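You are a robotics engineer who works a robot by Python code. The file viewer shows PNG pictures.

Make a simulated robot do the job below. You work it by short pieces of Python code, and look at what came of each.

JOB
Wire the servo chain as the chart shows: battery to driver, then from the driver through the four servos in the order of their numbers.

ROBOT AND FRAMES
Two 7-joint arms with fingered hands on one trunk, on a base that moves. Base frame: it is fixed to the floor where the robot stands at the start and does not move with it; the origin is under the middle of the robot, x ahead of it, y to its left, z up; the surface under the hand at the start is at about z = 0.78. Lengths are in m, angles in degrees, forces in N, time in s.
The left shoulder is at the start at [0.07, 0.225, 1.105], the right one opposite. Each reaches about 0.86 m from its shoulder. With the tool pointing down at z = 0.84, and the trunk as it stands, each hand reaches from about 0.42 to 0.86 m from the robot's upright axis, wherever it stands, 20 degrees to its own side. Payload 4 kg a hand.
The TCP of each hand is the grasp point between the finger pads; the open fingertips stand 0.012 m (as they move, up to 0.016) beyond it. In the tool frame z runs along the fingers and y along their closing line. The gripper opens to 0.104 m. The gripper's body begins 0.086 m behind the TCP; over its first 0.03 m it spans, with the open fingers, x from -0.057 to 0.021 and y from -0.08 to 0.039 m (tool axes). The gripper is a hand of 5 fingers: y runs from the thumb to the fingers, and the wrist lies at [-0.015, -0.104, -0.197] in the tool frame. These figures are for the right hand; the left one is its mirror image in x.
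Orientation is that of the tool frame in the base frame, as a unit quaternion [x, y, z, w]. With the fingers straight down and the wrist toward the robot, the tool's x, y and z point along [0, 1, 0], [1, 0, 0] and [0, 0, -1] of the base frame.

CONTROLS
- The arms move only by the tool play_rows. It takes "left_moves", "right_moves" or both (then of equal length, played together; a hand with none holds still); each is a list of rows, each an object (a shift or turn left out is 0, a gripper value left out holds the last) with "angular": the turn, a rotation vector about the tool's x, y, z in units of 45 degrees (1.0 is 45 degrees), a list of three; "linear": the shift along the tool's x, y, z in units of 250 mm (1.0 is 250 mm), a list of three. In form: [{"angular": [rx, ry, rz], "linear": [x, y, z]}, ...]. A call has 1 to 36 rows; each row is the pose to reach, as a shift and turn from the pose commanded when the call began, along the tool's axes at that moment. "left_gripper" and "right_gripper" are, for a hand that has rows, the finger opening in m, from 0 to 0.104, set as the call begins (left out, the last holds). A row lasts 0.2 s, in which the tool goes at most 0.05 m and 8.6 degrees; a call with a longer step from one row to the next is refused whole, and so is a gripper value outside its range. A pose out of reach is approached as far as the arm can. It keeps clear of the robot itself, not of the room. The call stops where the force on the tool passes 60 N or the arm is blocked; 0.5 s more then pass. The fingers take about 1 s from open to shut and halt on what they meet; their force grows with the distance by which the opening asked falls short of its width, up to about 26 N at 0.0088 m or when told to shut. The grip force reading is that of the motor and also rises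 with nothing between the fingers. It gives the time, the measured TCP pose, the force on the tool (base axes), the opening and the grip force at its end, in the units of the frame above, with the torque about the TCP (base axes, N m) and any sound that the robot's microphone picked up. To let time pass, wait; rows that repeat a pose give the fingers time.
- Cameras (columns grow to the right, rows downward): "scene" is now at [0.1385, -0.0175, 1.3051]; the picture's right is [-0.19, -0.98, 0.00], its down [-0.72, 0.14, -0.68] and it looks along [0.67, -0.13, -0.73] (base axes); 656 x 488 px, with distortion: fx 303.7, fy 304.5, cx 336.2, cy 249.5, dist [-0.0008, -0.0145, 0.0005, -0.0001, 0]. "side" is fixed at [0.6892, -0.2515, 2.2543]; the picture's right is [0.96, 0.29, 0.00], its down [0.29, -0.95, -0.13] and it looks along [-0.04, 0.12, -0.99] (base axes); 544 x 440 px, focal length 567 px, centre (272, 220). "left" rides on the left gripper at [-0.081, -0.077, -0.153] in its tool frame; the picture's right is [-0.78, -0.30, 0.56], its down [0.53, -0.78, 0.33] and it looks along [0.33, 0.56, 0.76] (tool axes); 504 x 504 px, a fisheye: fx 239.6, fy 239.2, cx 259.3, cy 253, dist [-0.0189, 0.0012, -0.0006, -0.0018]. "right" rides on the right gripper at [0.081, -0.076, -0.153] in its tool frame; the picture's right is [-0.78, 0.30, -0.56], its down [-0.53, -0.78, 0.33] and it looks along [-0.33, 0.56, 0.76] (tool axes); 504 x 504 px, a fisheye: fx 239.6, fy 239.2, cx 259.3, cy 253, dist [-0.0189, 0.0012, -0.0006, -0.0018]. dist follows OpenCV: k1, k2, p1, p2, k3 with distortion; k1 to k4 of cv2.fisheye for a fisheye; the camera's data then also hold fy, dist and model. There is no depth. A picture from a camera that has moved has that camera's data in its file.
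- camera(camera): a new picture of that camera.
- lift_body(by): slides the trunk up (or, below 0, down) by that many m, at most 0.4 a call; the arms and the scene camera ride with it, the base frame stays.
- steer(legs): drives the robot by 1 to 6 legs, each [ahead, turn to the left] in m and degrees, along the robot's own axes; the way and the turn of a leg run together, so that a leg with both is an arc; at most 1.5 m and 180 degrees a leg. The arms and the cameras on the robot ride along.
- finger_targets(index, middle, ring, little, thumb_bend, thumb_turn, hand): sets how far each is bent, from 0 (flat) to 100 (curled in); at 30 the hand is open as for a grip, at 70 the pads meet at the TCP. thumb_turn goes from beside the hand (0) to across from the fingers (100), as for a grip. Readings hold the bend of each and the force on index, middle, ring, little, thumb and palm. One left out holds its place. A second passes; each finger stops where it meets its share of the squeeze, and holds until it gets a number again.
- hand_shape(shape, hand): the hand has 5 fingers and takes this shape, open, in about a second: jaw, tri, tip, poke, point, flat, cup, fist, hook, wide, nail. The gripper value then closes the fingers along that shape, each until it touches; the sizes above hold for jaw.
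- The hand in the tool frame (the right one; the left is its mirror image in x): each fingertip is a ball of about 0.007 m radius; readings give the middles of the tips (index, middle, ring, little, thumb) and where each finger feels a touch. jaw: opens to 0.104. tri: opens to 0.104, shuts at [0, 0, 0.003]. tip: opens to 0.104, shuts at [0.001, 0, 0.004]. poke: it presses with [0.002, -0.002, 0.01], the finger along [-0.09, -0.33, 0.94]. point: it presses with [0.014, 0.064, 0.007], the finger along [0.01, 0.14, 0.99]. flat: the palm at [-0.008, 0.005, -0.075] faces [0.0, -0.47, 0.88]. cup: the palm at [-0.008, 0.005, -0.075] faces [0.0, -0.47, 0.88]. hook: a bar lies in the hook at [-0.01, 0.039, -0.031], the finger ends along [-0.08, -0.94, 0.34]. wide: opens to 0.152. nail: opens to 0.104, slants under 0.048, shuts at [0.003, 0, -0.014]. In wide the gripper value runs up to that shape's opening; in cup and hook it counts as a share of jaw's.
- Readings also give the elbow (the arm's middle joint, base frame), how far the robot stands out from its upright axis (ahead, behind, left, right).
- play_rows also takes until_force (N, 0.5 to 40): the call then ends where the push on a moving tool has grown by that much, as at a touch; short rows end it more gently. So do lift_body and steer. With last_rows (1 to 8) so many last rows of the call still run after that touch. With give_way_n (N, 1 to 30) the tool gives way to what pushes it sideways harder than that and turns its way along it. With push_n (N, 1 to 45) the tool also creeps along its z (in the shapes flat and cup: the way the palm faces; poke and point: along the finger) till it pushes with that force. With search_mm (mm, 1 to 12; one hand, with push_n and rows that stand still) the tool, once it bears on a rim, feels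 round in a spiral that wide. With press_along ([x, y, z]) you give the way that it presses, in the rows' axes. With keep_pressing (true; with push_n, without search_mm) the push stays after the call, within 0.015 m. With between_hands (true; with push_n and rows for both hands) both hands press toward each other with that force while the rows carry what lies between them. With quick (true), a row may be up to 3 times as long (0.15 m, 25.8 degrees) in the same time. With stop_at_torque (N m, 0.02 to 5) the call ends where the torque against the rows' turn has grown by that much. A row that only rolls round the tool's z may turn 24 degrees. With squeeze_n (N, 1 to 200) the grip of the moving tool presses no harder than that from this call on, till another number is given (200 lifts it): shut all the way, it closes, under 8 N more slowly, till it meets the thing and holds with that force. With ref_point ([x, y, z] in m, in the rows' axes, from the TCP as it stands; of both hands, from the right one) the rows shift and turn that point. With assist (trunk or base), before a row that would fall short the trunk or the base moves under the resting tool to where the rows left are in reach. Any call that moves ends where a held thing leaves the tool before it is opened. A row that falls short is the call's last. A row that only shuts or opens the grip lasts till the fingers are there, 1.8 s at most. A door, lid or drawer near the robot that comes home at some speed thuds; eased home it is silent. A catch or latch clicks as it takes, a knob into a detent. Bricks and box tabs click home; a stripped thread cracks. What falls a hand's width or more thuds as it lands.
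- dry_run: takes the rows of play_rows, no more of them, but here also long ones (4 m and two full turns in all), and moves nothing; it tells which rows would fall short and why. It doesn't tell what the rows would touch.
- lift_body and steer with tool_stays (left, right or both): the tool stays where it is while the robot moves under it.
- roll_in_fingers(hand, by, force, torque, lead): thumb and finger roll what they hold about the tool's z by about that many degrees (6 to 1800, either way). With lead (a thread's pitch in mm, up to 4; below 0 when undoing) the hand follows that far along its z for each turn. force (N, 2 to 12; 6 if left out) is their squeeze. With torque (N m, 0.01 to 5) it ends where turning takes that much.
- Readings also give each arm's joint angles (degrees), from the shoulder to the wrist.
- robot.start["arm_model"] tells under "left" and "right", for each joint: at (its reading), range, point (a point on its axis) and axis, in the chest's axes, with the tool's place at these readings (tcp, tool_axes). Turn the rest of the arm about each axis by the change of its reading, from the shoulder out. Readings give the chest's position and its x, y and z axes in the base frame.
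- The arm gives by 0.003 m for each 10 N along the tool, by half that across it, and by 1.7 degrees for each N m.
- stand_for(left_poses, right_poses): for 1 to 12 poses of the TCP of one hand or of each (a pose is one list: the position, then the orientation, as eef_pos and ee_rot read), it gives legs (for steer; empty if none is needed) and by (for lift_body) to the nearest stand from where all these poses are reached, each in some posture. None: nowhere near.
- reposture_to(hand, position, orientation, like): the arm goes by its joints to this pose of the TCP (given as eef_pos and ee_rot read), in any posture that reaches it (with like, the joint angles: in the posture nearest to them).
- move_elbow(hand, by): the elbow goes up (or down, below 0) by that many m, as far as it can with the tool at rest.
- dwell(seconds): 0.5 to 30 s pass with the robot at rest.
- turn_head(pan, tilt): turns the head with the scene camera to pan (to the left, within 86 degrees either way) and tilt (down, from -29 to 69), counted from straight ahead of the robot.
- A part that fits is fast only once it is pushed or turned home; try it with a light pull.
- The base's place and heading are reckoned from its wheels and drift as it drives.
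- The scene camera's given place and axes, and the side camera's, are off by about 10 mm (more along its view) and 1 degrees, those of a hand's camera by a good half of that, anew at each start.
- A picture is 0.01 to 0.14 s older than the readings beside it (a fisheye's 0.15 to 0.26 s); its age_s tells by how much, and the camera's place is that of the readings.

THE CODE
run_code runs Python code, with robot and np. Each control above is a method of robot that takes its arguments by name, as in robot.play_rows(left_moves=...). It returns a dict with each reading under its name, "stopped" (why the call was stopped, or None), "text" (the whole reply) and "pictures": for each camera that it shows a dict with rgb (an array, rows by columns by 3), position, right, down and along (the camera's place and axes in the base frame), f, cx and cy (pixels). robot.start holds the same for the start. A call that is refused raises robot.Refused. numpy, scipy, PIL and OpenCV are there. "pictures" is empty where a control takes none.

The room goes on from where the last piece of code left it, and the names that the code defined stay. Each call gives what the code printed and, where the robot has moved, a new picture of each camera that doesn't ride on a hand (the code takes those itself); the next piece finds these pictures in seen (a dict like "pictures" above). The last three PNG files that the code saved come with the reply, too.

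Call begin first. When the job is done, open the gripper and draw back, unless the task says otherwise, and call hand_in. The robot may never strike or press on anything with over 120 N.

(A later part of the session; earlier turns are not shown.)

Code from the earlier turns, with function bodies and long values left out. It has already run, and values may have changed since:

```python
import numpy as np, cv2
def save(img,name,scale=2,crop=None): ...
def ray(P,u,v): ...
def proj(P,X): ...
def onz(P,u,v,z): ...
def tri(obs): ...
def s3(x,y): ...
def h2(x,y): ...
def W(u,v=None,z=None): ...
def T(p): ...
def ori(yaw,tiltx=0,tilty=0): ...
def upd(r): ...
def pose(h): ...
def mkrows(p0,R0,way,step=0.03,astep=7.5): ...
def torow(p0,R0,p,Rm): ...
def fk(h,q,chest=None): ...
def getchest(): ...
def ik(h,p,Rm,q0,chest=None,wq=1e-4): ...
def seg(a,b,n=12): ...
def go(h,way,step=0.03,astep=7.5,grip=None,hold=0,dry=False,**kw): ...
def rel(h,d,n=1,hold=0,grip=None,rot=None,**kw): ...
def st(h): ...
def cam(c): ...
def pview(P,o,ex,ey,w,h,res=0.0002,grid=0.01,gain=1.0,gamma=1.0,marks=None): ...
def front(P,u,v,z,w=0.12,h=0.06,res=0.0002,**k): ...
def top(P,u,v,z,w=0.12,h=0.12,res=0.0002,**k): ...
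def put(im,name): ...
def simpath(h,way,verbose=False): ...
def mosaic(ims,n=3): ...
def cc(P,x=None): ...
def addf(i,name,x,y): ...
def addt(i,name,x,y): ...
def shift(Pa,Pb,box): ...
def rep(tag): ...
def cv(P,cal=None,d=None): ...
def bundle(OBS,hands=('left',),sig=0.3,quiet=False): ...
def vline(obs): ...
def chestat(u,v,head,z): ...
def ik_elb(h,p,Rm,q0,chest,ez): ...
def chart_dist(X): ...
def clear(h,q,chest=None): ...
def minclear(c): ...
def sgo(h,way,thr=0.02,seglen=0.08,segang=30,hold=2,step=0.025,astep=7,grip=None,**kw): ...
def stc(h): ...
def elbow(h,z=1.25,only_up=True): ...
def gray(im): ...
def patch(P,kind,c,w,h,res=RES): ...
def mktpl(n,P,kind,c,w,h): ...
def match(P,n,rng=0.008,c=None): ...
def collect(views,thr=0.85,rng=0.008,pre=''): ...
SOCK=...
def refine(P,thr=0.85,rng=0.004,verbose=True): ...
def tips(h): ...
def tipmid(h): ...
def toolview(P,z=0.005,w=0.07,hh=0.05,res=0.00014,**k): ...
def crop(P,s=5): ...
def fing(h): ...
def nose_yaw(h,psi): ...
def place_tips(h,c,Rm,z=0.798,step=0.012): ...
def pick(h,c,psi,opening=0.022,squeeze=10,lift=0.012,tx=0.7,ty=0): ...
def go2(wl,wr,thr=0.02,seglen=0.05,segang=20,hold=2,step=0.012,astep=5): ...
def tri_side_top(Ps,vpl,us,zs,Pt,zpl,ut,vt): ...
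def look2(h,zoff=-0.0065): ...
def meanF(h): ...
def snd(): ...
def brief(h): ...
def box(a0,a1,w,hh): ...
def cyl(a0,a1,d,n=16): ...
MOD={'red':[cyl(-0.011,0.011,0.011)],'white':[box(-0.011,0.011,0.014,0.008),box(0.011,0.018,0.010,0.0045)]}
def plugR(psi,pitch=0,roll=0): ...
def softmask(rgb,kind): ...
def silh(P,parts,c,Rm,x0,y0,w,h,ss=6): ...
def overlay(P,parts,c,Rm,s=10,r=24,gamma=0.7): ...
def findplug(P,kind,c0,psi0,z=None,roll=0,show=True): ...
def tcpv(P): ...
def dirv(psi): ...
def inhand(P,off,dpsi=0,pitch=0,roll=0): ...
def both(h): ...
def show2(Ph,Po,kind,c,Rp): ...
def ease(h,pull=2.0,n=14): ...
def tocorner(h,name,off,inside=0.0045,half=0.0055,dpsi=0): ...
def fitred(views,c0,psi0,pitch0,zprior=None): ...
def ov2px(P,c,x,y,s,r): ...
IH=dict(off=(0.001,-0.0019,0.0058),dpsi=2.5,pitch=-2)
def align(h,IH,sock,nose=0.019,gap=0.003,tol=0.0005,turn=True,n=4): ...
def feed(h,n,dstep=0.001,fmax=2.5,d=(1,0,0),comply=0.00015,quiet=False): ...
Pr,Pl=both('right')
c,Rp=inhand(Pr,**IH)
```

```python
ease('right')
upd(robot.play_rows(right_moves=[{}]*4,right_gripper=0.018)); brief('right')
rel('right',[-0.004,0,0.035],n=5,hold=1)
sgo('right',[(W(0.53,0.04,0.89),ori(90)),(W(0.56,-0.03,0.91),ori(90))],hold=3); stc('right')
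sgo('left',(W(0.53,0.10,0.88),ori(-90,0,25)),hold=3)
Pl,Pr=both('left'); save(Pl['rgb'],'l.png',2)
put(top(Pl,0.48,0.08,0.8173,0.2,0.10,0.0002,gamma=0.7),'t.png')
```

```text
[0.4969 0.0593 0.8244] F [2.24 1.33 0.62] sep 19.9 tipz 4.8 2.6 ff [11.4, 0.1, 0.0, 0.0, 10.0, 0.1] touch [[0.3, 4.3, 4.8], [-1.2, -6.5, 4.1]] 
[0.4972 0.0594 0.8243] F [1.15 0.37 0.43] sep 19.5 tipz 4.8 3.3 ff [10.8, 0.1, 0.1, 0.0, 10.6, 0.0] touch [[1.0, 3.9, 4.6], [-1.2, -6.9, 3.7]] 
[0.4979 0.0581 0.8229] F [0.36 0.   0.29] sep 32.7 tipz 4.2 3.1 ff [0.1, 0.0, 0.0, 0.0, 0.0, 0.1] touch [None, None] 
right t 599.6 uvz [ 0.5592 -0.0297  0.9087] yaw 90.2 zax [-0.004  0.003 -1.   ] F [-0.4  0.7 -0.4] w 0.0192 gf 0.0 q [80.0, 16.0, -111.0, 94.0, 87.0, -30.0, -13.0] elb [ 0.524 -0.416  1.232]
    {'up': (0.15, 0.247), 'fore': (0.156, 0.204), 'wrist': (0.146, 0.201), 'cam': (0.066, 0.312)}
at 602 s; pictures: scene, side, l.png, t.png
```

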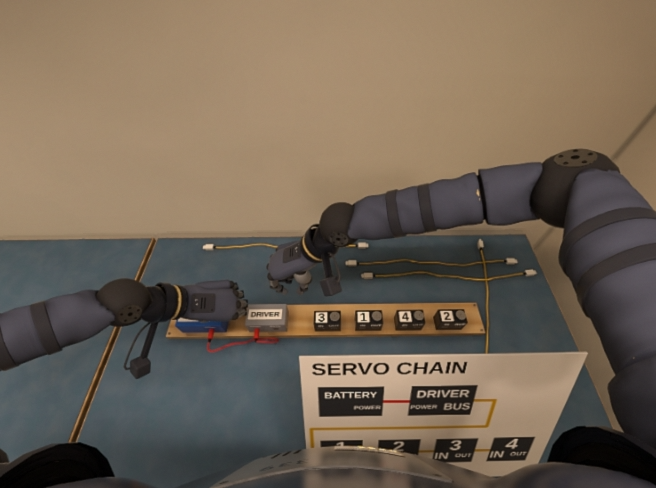

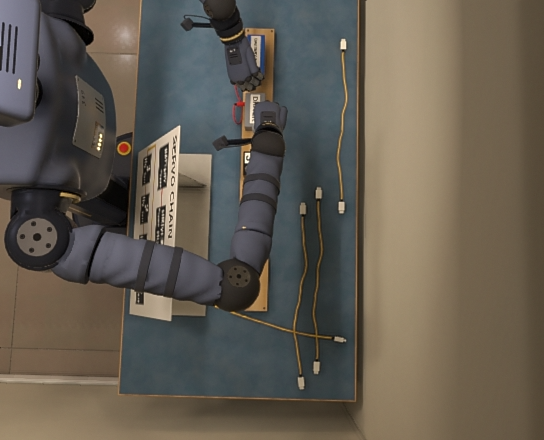

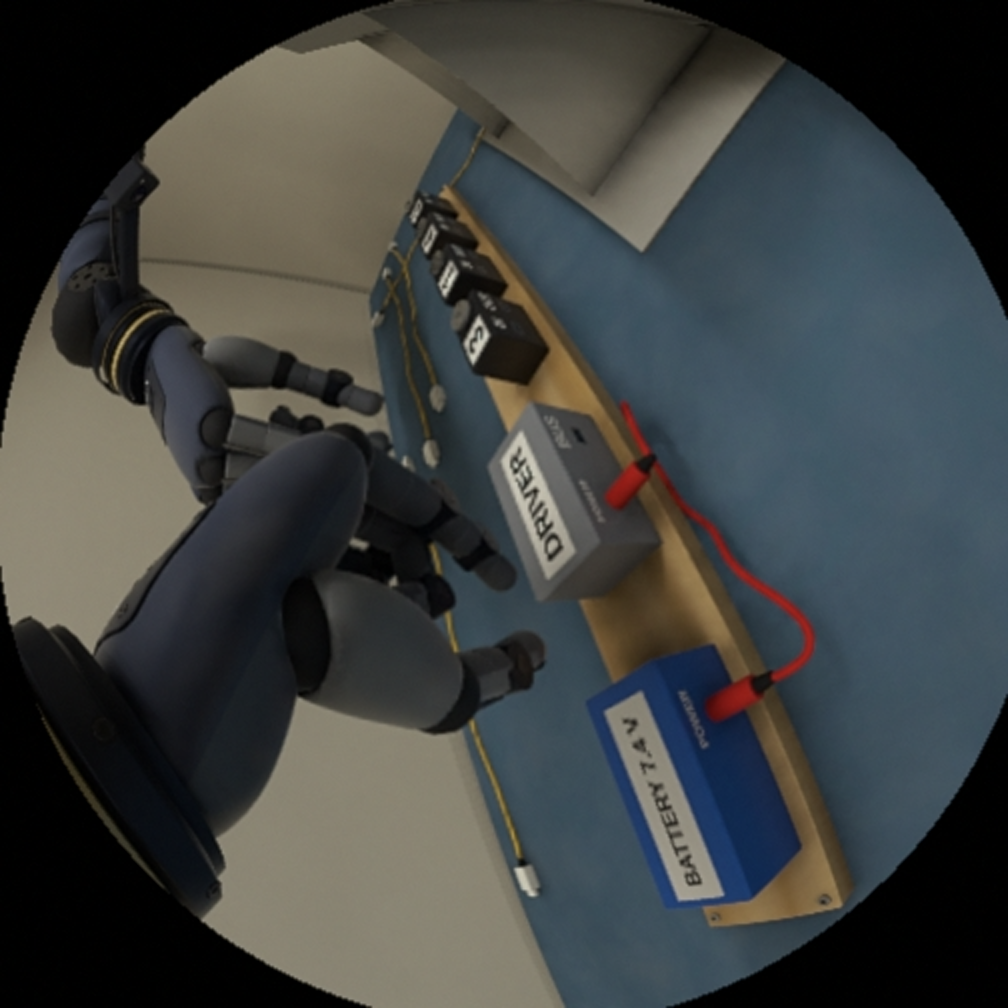

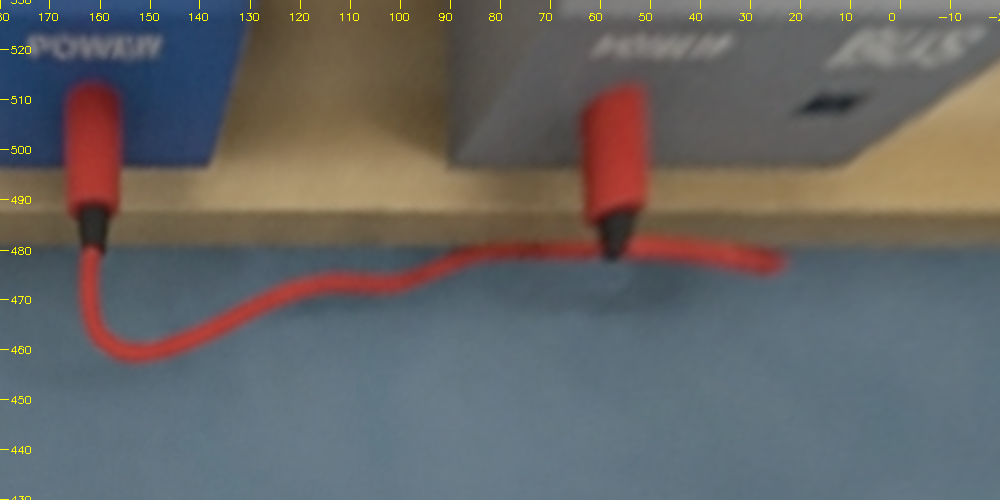

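```python
sgo('right',(W(0.62,-0.25,0.93),ori(50)))
sgo('left',[(W(0.58,0.17,0.90),ori(-60)),(W(0.745,0.275,0.84),ori(0))],hold=3,grip=0.026); stc('left')
Pa=refine(cam('left'))
sgo('left',(W(0.745,0.20,0.84),ori(-60,0,25)),hold=3); stc('left')
Pb=refine(cam('left'))
c,psi=findplug(Pa,'white',(0.767,0.236),90,show=False); c2,psi2=findplug(Pb,'white',(0.767,0.236),90,show=False)
put(mosaic([overlay(Pa,MOD['white'],c,plugR(psi)),overlay(Pb,MOD['white'],c2,plugR(psi2))],2),'fit.png')
```

```text
left t 611.9 uvz [0.7439 0.2749 0.8397] yaw 0.0 zax [-0.004 -0.005 -1.   ] F [0.4 0.6 0. ] w 0.0242 gf 0.1 q [45.0, 52.0, -65.0, 72.0, 52.0, -36.0, 26.0] elb [0.356 0.355 1.145]
    {'up': (0.287, 0.414), 'fore': (0.362, 0.14), 'wrist': (0.392, 0.053), 'cam': (0.358, 0.124)}
left t 615.8 uvz [0.7451 0.2011 0.8391] yaw -59.5 zax [ 0.362  0.217 -0.907] F [ 0.6  0.3 -0.1] w 0.0242 gf 0.2 q [53.0, 52.0, -82.0, 75.0, 84.0, -22.0, -52.0] elb [0.372 0.353 1.16 ]
    {'up': (0.289, 0.398), 'fore': (0.345, 0.148), 'wrist': (0.36, 0.067), 'cam': (0.316, 0.204)}
plug [0.7676 0.2375 0.7838] psi 90.4
plug [0.7679 0.2375 0.7838] psi 89.8
at 616 s; pictures: scene, side, fit.png
```

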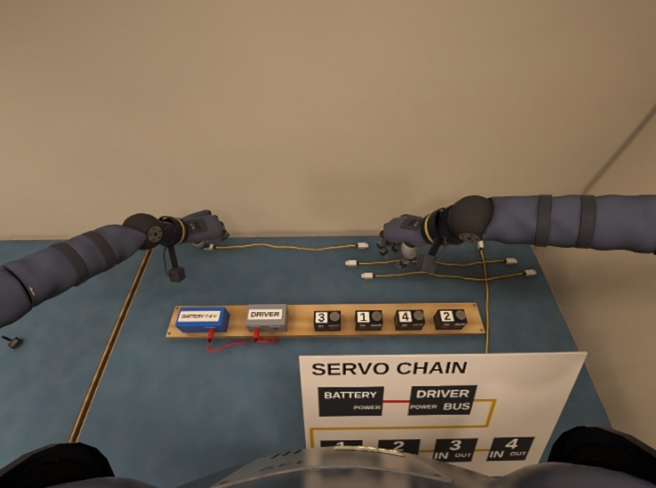

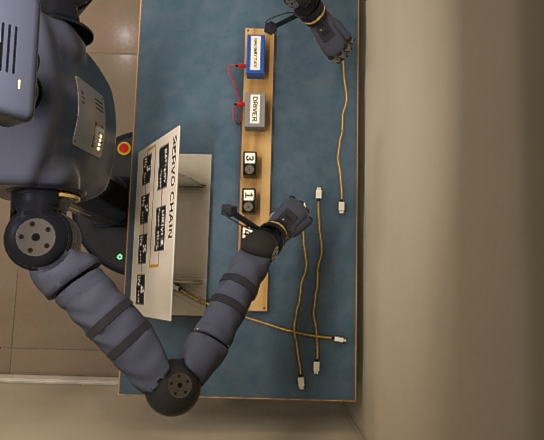

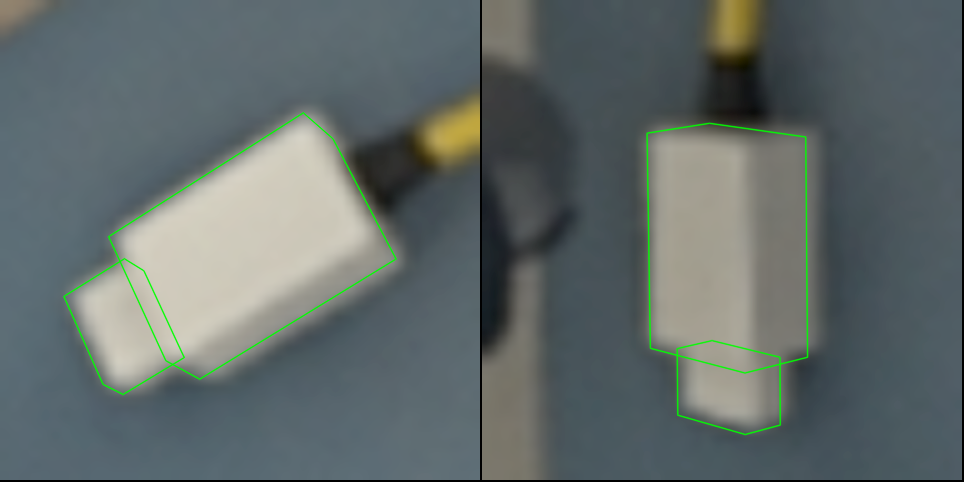

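```python
MOD['white']=[box(-0.011,0.011,0.014,0.009),box(0.011,0.018,0.010,0.0045)]
MOD['whitefull']=MOD['white']+[cyl(-0.019,-0.011,0.0055)]
ZT=0.7798
_fp=findplug
def findw(P,c0,psi0,z=None,roll=0,show=True): return _fp(P,'white',c0,psi0,z=(ZT+0.0045 if z is None else z),roll=roll,show=show)
MODK=['white']
sgo('left',(W(0.755,0.236,0.83),ori(0)),hold=2)
PP=pick('left',np.array([0.7672,0.2375,0])-0.002*dirv(90),90,opening=0.024,squeeze=8,tx=0)
put(overlay(PP[-1],MOD['whitefull'],*inhand(PP[-1],(0.002,0,0.008)),s=9,r=33),'fit.png')
```

```text
STOPPED: stopped in row 10 (left hand): the force on the tool changed by as much as was asked; the commanded pose now lies on the row's line, as far along as the tool got
left t 624.2 uvz [0.7685 0.2357 0.7922] yaw -0.1 zax [ 0.007  0.    -1.   ] F [-0.2 -0.   0.3] w 0.0232 gf 0.1 q [45.0, 41.0, -64.0, 60.0, 47.0, -33.0, 27.0] elb [0.382 0.306 1.116]
  tips [-0.0003, 0.0189, 0.0039] [-0.0001, -0.0204, 0.0021] forces [0.4, 0.0, 0.0, 0.1, 0.1, 0.0] bend [60.0, 93.0, 95.0, 96.0, 61.0, 100.0] w 0.0232 gf 0.1 touch None
left t 627.7 uvz [0.7681 0.236  0.7918] yaw -0.1 zax [ 0.006 -0.001 -1.   ] F [0.1 0.1 1.8] w 0.0112 gf 8.0 q [45.0, 41.0, -64.0, 59.0, 47.0, -33.0, 26.0] elb [0.386 0.309 1.111]
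  tips [-0.001, 0.0118, 0.0047] [-0.0002, -0.0124, 0.0032] forces [9.6, 0.0, 0.1, 0.0, 8.3, 0.1] bend [66.0, 100.0, 100.0, 100.0, 66.0, 100.0] w 0.0112 gf 8.0 touch [[-0.0014, 0.009, 0.0053], None, None, None, [-0.0009, -0.0077, 0.0048]]
left t 629.2 uvz [0.7679 0.2362 0.8019] yaw -0.1 zax [ 0.003 -0.    -1.   ] F [-0.2  0.5 -0.2] w 0.0112 gf 8.3 q [45.0, 42.0, -64.0, 62.0, 47.0, -34.0, 27.0] elb [0.384 0.315 1.117]
  tips [-0.001, 0.0118, 0.0047] [-0.0002, -0.0124, 0.0032] forces [7.5, 0.0, 0.0, 0.0, 7.5, 0.1] bend [66.0, 100.0, 100.0, 100.0, 66.0, 100.0] w 0.0112 gf 8.3 touch [[-0.0008, 0.0071, 0.0041], None, None, None, [0.0002, -0.0078, 0.0031]]
at 629 s; pictures: scene, side, pick.png, fit.png
```

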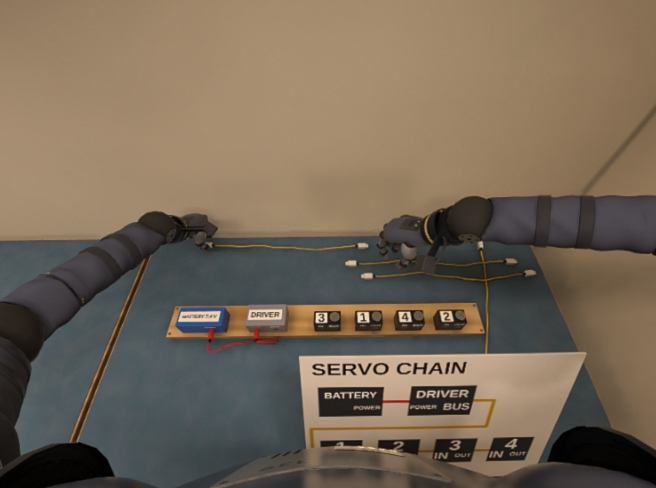

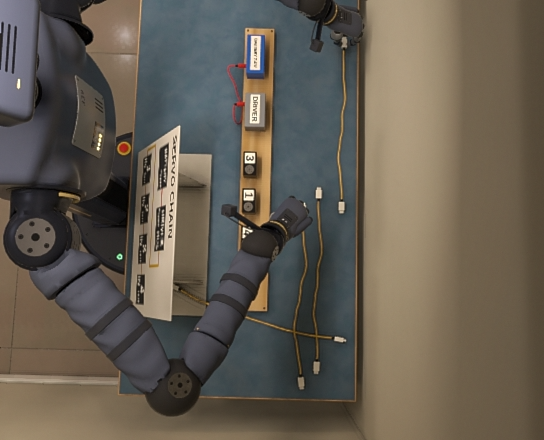

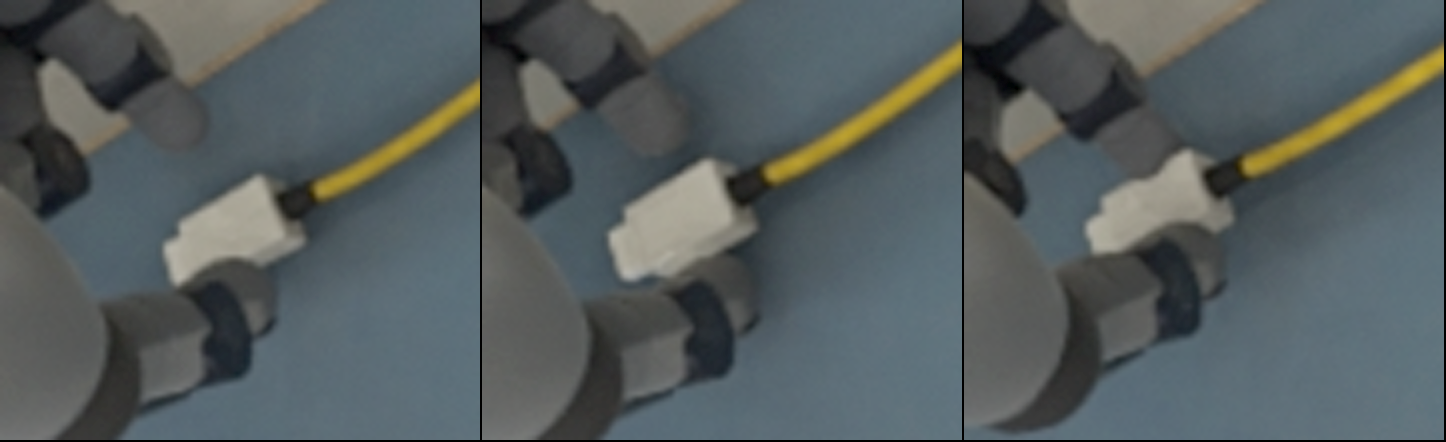

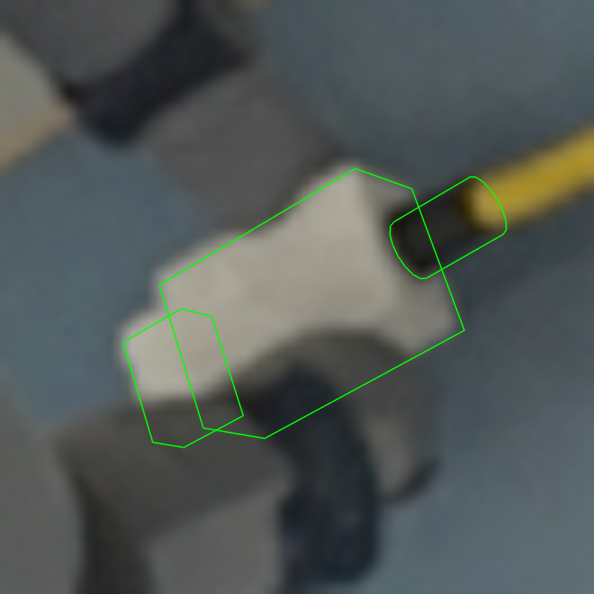

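```python
upd(robot.play_rows(left_moves=[{}]*5,squeeze_n=13)); brief('left')
for i in range(2):
    upd(robot.dwell(seconds=2)); brief('left')
P=refine(cam('left'),verbose=False)
put(overlay(P,MOD['whitefull'],*inhand(P,(0.002,-0.0003,0.008)),s=9,r=33),'fit.png')
```

```text
[0.7679 0.2361 0.8018] F [ 0.07 -0.28 -0.17] sep 22.8 tipz 3.5 3.2 ff [12.3, 0.0, 0.0, 0.1, 12.3, 0.0] touch [[-1.2, 7.8, 3.8], [-0.6, -6.2, 3.0]] 
[0.7679 0.2361 0.8018] F [-0.03 -0.12  0.08] sep 22.3 tipz 3.5 3.6 ff [12.6, 0.0, 0.1, 0.0, 12.7, 0.1] touch [[-1.2, 6.5, 4.0], [-1.3, -6.9, 2.5]] 
[0.7679 0.2361 0.8018] F [ 0.12  0.07 -0.05] sep 22.3 tipz 3.5 3.6 ff [12.7, 0.0, 0.1, 0.0, 12.6, 0.0] touch [[-0.4, 6.6, 4.1], [-1.1, -7.2, 2.7]]
at 634 s; pictures: scene, side, fit.png
```

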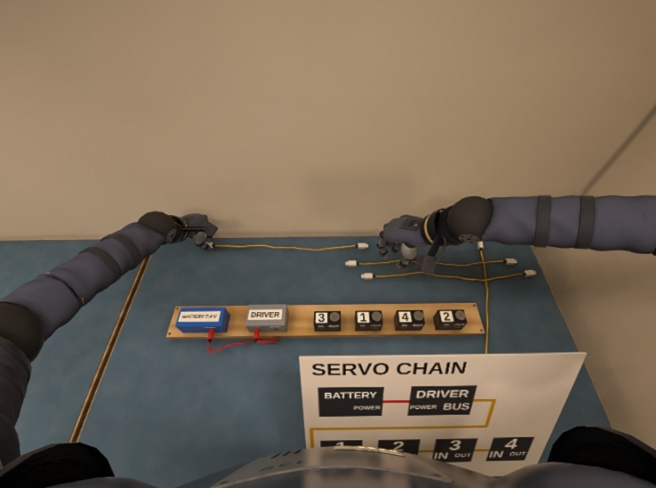

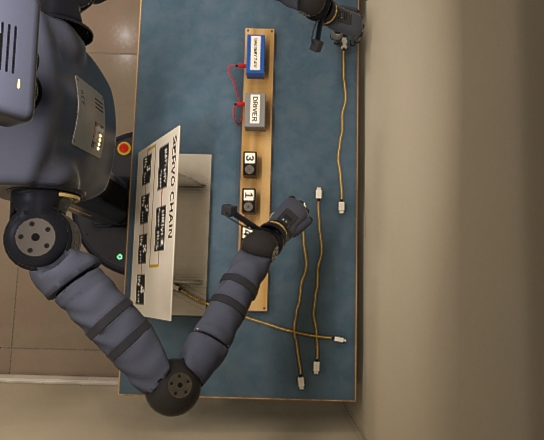

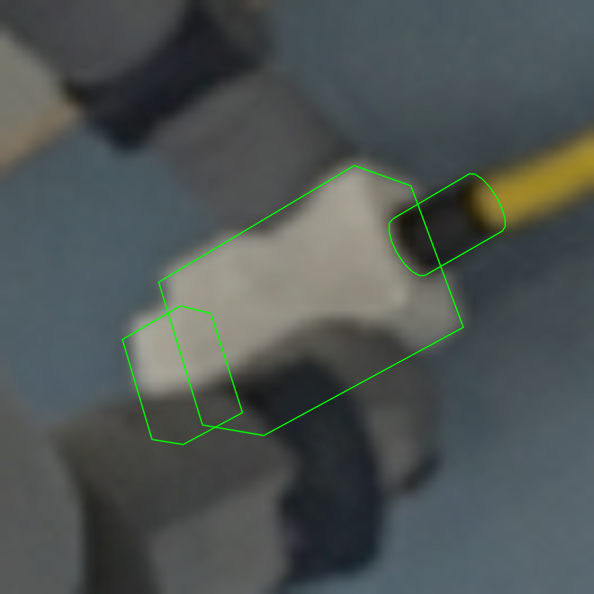

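```python
upd(robot.play_rows(left_moves=[{}]*2,squeeze_n=9))
sgo('left',(W(0.75,0.23,0.825),ori(0)),step=0.008); brief('left')
sgo('right',(W(0.745,-0.24,0.84),ori(0)),hold=3,grip=0.024); stc('right')
Pr=refine(cam('right')); c,psi=findw(Pr,(0.762,-0.205),-90)
```

```text
[0.7502 0.23   0.8247] F [-0.13 -0.19  0.08] sep 23.5 tipz 4.2 2.2 ff [8.9, 0.1, 0.1, 0.1, 8.8, 0.0] touch [[-0.5, 7.7, 4.1], [-1.0, -7.0, 3.1]] 
right t 639.7 uvz [ 0.7437 -0.2401  0.8399] yaw 0.0 zax [ 0.002  0.004 -1.   ] F [ 0.  -0.2 -0.2] w 0.0238 gf 0.0 q [62.0, 30.0, -94.0, 81.0, 29.0, -54.0, 76.0] elb [ 0.469 -0.49   1.154]
    {'up': (0.077, 0.238), 'fore': (0.09, 0.141), 'wrist': (0.21, 0.053), 'cam': (0.258, 0.124)}
plug [ 0.7663 -0.2017  0.7843] psi -91.1
at 640 s; pictures: scene, side, fit.png
```

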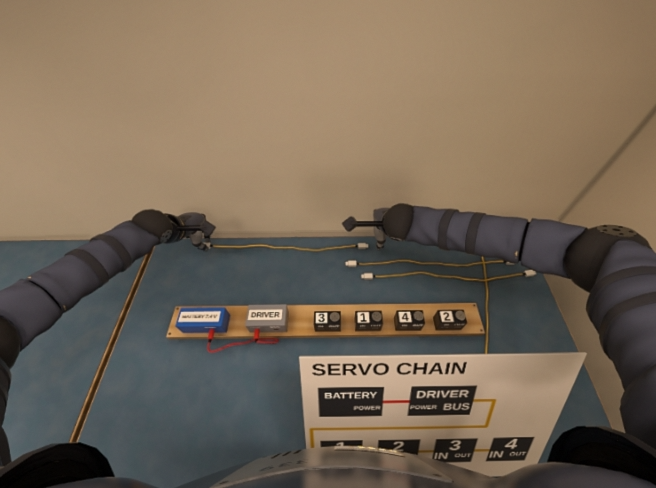

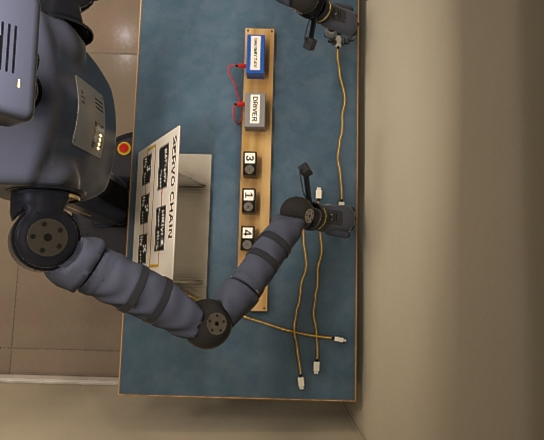

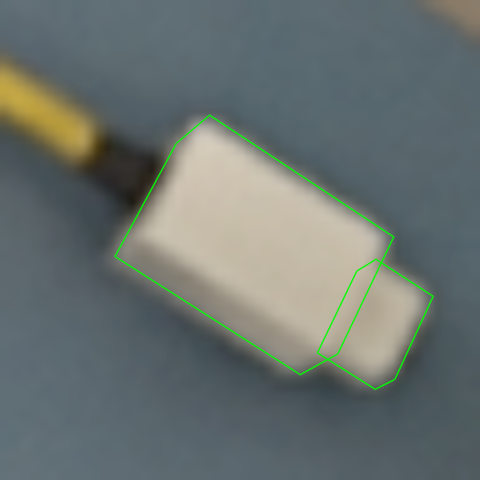

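```python
sgo('right',(W(0.76,-0.20,0.825),ori(0)),hold=1)
PP=pick('right',c-0.002*dirv(psi),psi,opening=0.024,squeeze=8,tx=0)
put(overlay(PP[-1],MOD['whitefull'],*inhand(PP[-1],(0.002,0,0.008)),s=9,r=33),'fit.png')
```

```text
STOPPED: stopped in row 11 (right hand): the force on the tool changed by as much as was asked; the commanded pose now lies on the row's line, as far along as the tool got
right t 644.9 uvz [ 0.7678 -0.2008  0.7925] yaw -1.4 zax [ 0.002  0.004 -1.   ] F [ 0.2 -0.8 -0.2] w 0.0244 gf 0.1 q [59.0, 18.0, -94.0, 63.0, 28.0, -49.0, 77.0] elb [ 0.48  -0.42   1.126]
  tips [0.0007, 0.0191, 0.0038] [-0.0005, -0.0195, 0.0025] forces [0.5, 0.0, 0.0, 0.1, 0.0, 0.0] bend [61.0, 93.0, 95.0, 96.0, 61.0, 100.0] w 0.0244 gf 0.1 touch [[0.0021, 0.0202, 0.012], None, None, None, None]
right t 648.2 uvz [ 0.767  -0.2003  0.7922] yaw -1.5 zax [ 0.005  0.004 -1.   ] F [ 1.5 -0.5  3.2] w 0.0061 gf 8.8 q [59.0, 18.0, -94.0, 64.0, 27.0, -49.0, 77.0] elb [ 0.477 -0.424  1.127]
  tips [0.0014, 0.01, 0.0054] [0.0001, -0.0138, 0.0034] forces [10.6, 0.0, 0.1, 0.0, 8.1, 0.1] bend [66.0, 100.0, 100.0, 100.0, 66.0, 100.0] w 0.0061 gf 8.8 touch [[0.0027, 0.0074, 0.007], None, None, None, [0.0012, -0.0077, 0.0032]]
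right t 649.7 uvz [ 0.7654 -0.2011  0.8041] yaw -1.4 zax [ 0.002  0.004 -1.   ] F [ 0.3 -0.1  0.3] w 0.0061 gf 8.6 q [59.0, 19.0, -94.0, 66.0, 28.0, -50.0, 77.0] elb [ 0.479 -0.429  1.134]
  tips [0.0014, 0.01, 0.0054] [0.0001, -0.0138, 0.0034] forces [8.3, 0.1, 0.0, 0.0, 8.3, 0.0] bend [66.0, 100.0, 100.0, 100.0, 66.0, 100.0] w 0.0061 gf 8.6 touch [[0.0009, 0.006, 0.0049], None, None, None, [0.001, -0.0078, 0.0026]]
at 650 s; pictures: scene, side, pick.png, fit.png
```

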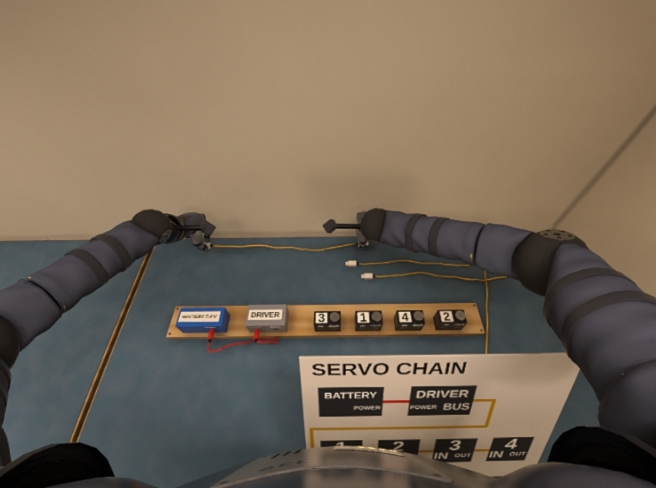

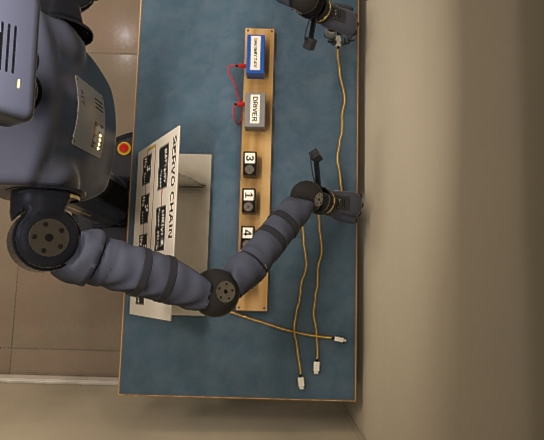

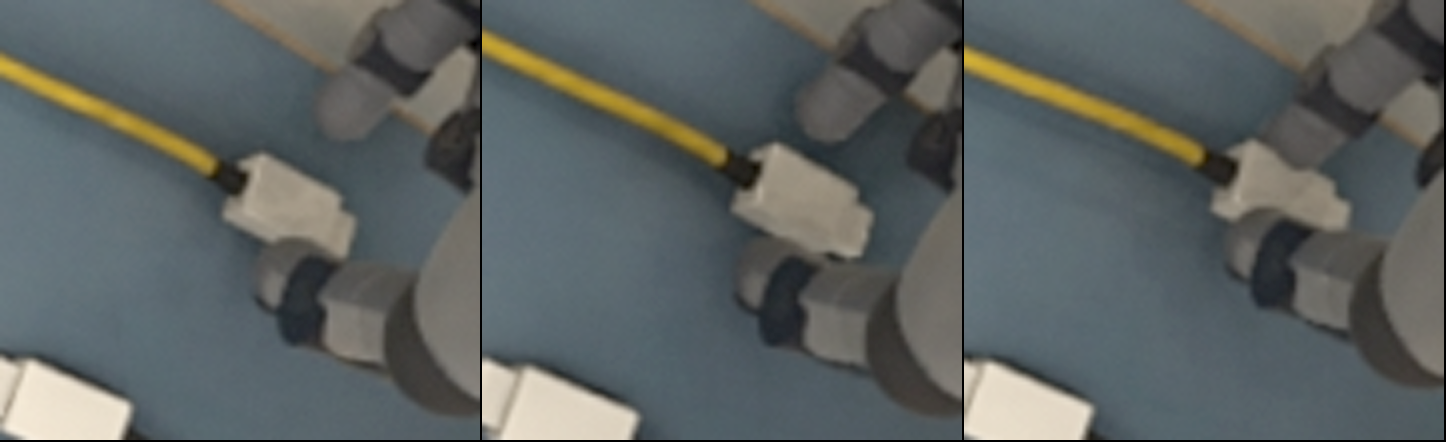

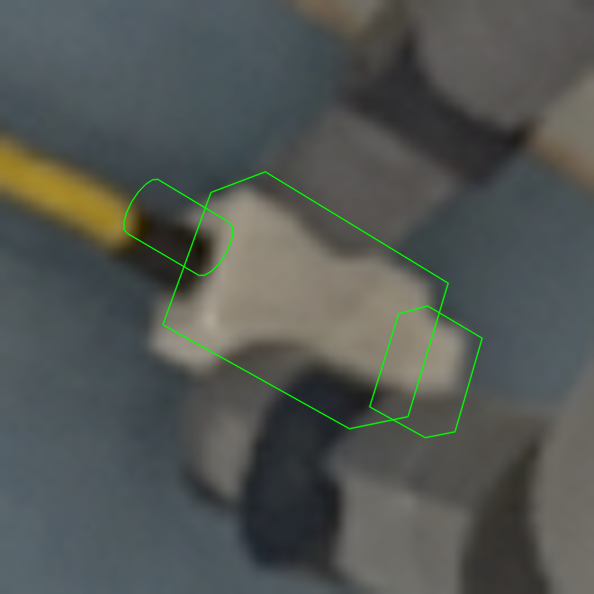

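```python
ok=go2((W(0.72,0.21,0.87),ori(0)),(W(0.72,-0.20,0.87),ori(0)))
elbow('right',1.25); elbow('left',1.22)
ok=ok and go2((W(0.62,0.15,0.92),ori(-50)),(W(0.62,-0.25,0.92),ori(50)))
ok=ok and go2((W(0.52,0.10,0.92),ori(-90)),(W(0.55,-0.28,0.92),ori(90)))
ok=ok and go2((W(0.44,0.07,0.87),ori(-90)),(W(0.53,-0.27,0.90),ori(90)),hold=3)
for h in ('left','right'): stc(h); brief(h)
Pl,Pr=both('left'); save(Pl['rgb'],'l.png',2)
```

```text
left t 670.6 uvz [0.4414 0.0685 0.8713] yaw -90.2 zax [-0.001 -0.004 -1.   ] F [ 0.5 -0.2 -0.2] w 0.009 gf 9.1 q [74.0, 64.0, -122.0, 119.0, 92.0, -24.0, -52.0] elb [0.344 0.399 1.253]
    {'up': (0.304, 0.426), 'fore': (0.207, 0.323), 'wrist': (0.138, 0.32), 'cam': (0.178, 0.431)}
[0.4414 0.0685 0.8713] F [-0.05 -0.31 -0.27] sep 23.0 tipz 3.6 3.2 ff [8.4, 0.1, 0.0, 0.0, 8.4, 0.0] touch [[-0.8, 7.0, 4.0], [-0.5, -7.4, 3.9]] 
right t 670.6 uvz [ 0.5296 -0.2707  0.8988] yaw 90.2 zax [-0.    -0.002 -1.   ] F [-0.9  0.1  0.3] w 0.0078 gf 8.5 q [86.0, 52.0, -125.0, 110.0, 109.0, -26.0, -55.0] elb [ 0.422 -0.595  1.278]
    {'up': (0.186, 0.131), 'fore': (0.117, 0.141), 'wrist': (0.115, 0.232), 'cam': (0.034, 0.343)}
[ 0.5296 -0.2707  0.8988] F [ 0.27  0.14 -0.35] sep 23.4 tipz 5.3 2.9 ff [8.4, 0.1, 0.0, 0.0, 8.3, 0.0] touch [[1.2, 5.9, 3.7], [1.2, -8.2, 3.7]]
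at 671 s; pictures: scene, side, l.png
```

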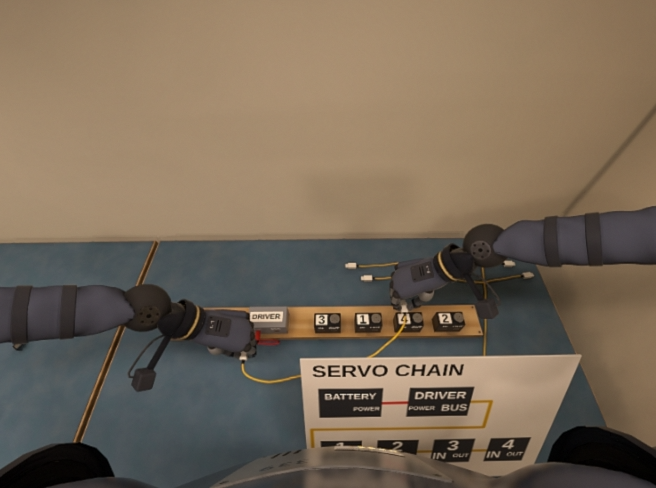

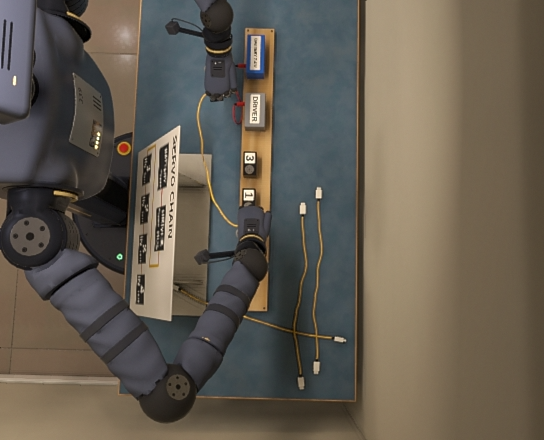

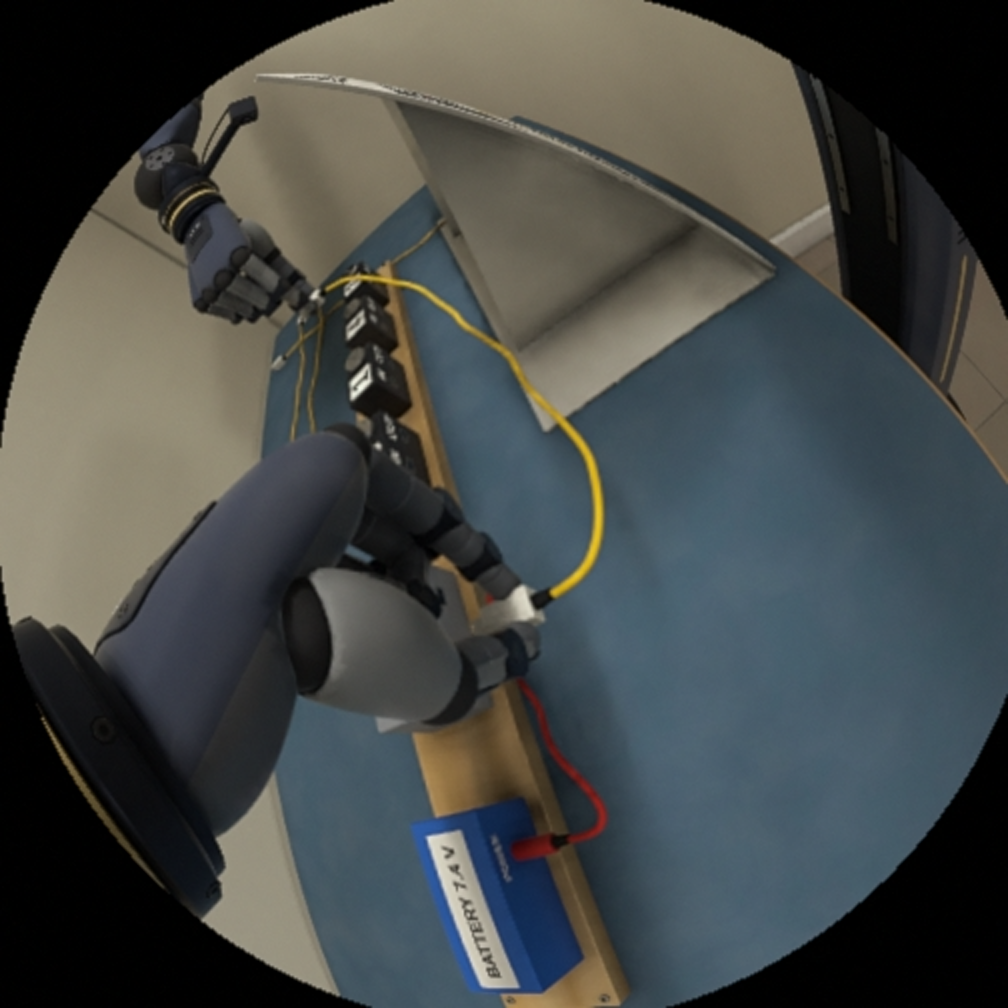

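```python
ok=go2((W(0.475,0.0137,0.84),ori(-90)),(W(0.535,-0.105,0.875),ori(90,-10,0)),hold=3)
for h in ('left','right'): stc(h); brief(h)
Pl,Pr=both('left'); IH=dict(off=(0.0015,0.0,0.008),dpsi=0,pitch=0,roll=0)
c,Rp=inhand(Pl,**IH); print(c); show2(Pl,Pr,'whitefull',c,Rp); save(Pr['rgb'],'r.png',1.6)
```

```text
left t 676.5 uvz [0.4742 0.0142 0.8404] yaw -90.0 zax [-0.    -0.002 -1.   ] F [-0.4  0.5 -0.2] w 0.009 gf 9.0 q [71.0, 51.0, -120.0, 111.0, 85.0, -22.0, -40.0] elb [0.4   0.354 1.223]
    {'up': (0.298, 0.37), 'fore': (0.168, 0.292), 'wrist': (0.13, 0.289), 'cam': (0.127, 0.4)}
[0.4742 0.0142 0.8404] F [ 0.26 -0.18 -0.43] sep 23.0 tipz 3.6 3.2 ff [8.3, 0.0, 0.0, 0.1, 8.4, 0.1] touch [[-0.9, 7.0, 4.2], [0.5, -7.4, 3.0]] 
right t 676.5 uvz [ 0.5347 -0.107   0.877 ] yaw 90.0 zax [ 0.     0.177 -0.984] F [-0.7 -0.2 -0.4] w 0.0078 gf 8.0 q [79.0, 29.0, -123.0, 101.0, 108.0, -10.0, -43.0] elb [ 0.494 -0.485  1.237]
    {'up': (0.151, 0.237), 'fore': (0.115, 0.231), 'wrist': (0.119, 0.228), 'cam': (0.048, 0.339)}
[ 0.5347 -0.107   0.877 ] F [-0.29 -0.37  0.14] sep 23.4 tipz 5.3 2.9 ff [8.3, 0.0, 0.0, 0.0, 8.3, 0.0] touch [[0.6, 5.6, 4.2], [0.9, -8.3, 3.0]] 
[0.4748 0.0138 0.8312]
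at 677 s; pictures: scene, side, fit.png, r.png
```

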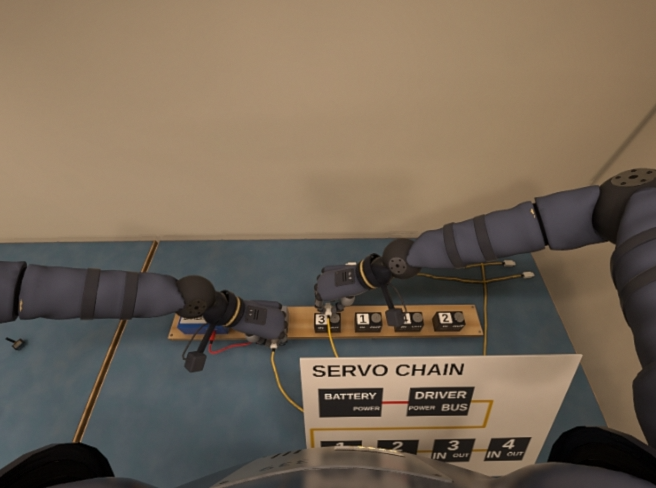

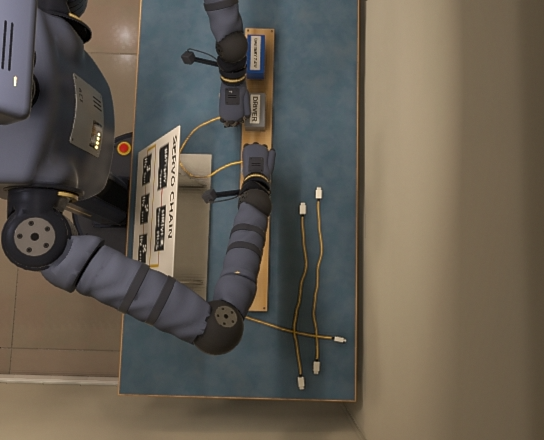

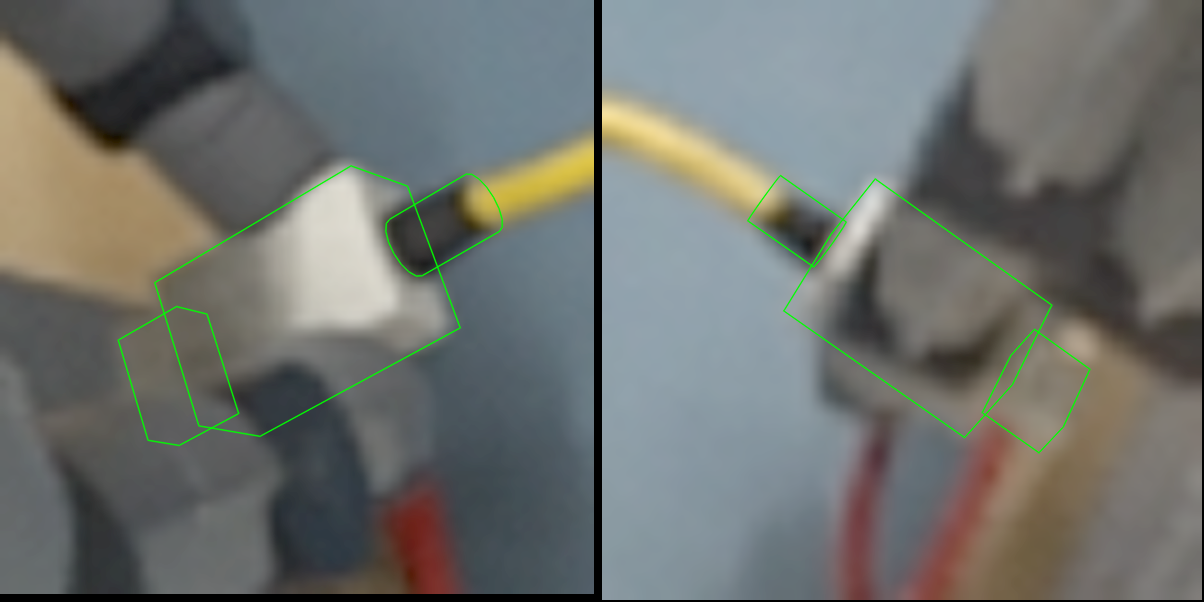

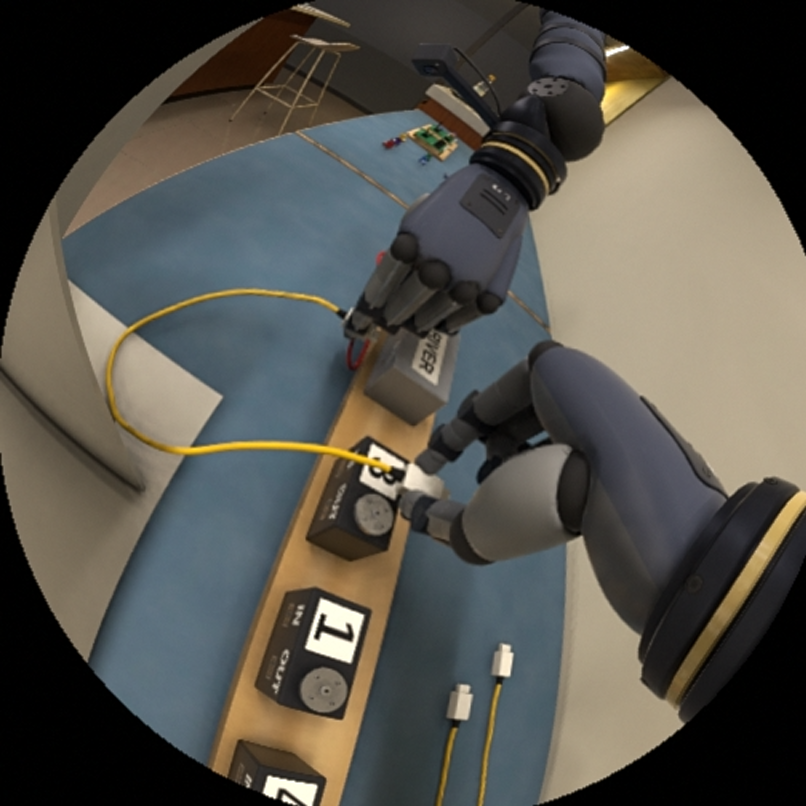

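```python
upd(robot.play_rows(left_moves=[{}]*4,squeeze_n=13)); brief('left'); brief('right')
Pl=align('left',IH,SOCK['bus'],nose=0.018); brief('left')
def sideview(h,Po,sock,Ph):
    ex=(-1,0,0) if h=='left' else (1,0,0)
    return mosaic([pview(Po,sock+[-0.015,0,0.0],ex,(0,0,-1),0.06,0.04,0.0001,gamma=0.55),top(Ph,sock[0]-0.014,sock[1],sock[2]+0.0045,0.04,0.05,0.0001,gamma=0.6)],2)
Pl,Pr=both('left'); c,Rp=inhand(Pl,**IH); show2(Pl,Pr,'whitefull',c,Rp); put(sideview('left',Pr,SOCK['bus'],Pl),'f.png')
```

```text
[0.4743 0.0145 0.8403] F [-0.03  0.19  0.09] sep 22.9 tipz 4.0 3.0 ff [12.7, 0.1, 0.0, 0.1, 12.7, 0.0] touch [[-1.1, 6.3, 3.3], [-1.7, -7.4, 3.0]] 
[ 0.5348 -0.107   0.8769] F [-0.09  0.06  0.05] sep 23.4 tipz 5.3 2.9 ff [8.2, 0.1, 0.1, 0.0, 8.4, 0.0] touch [[1.2, 5.8, 4.2], [1.2, -7.7, 3.1]] 
nose [0.5063 0.0133 0.8174] err [-0.2  0.4  0.2] turn [ 0. -0. -0.]
[0.4872 0.0147 0.8265] F [ 0.08 -0.3  -0.36] sep 22.9 tipz 4.0 3.0 ff [12.7, 0.1, 0.1, 0.0, 12.7, 0.0] touch [[-1.1, 7.7, 3.9], [-0.6, -6.7, 3.0]]
at 679 s; pictures: scene, side, fit.png, f.png
```

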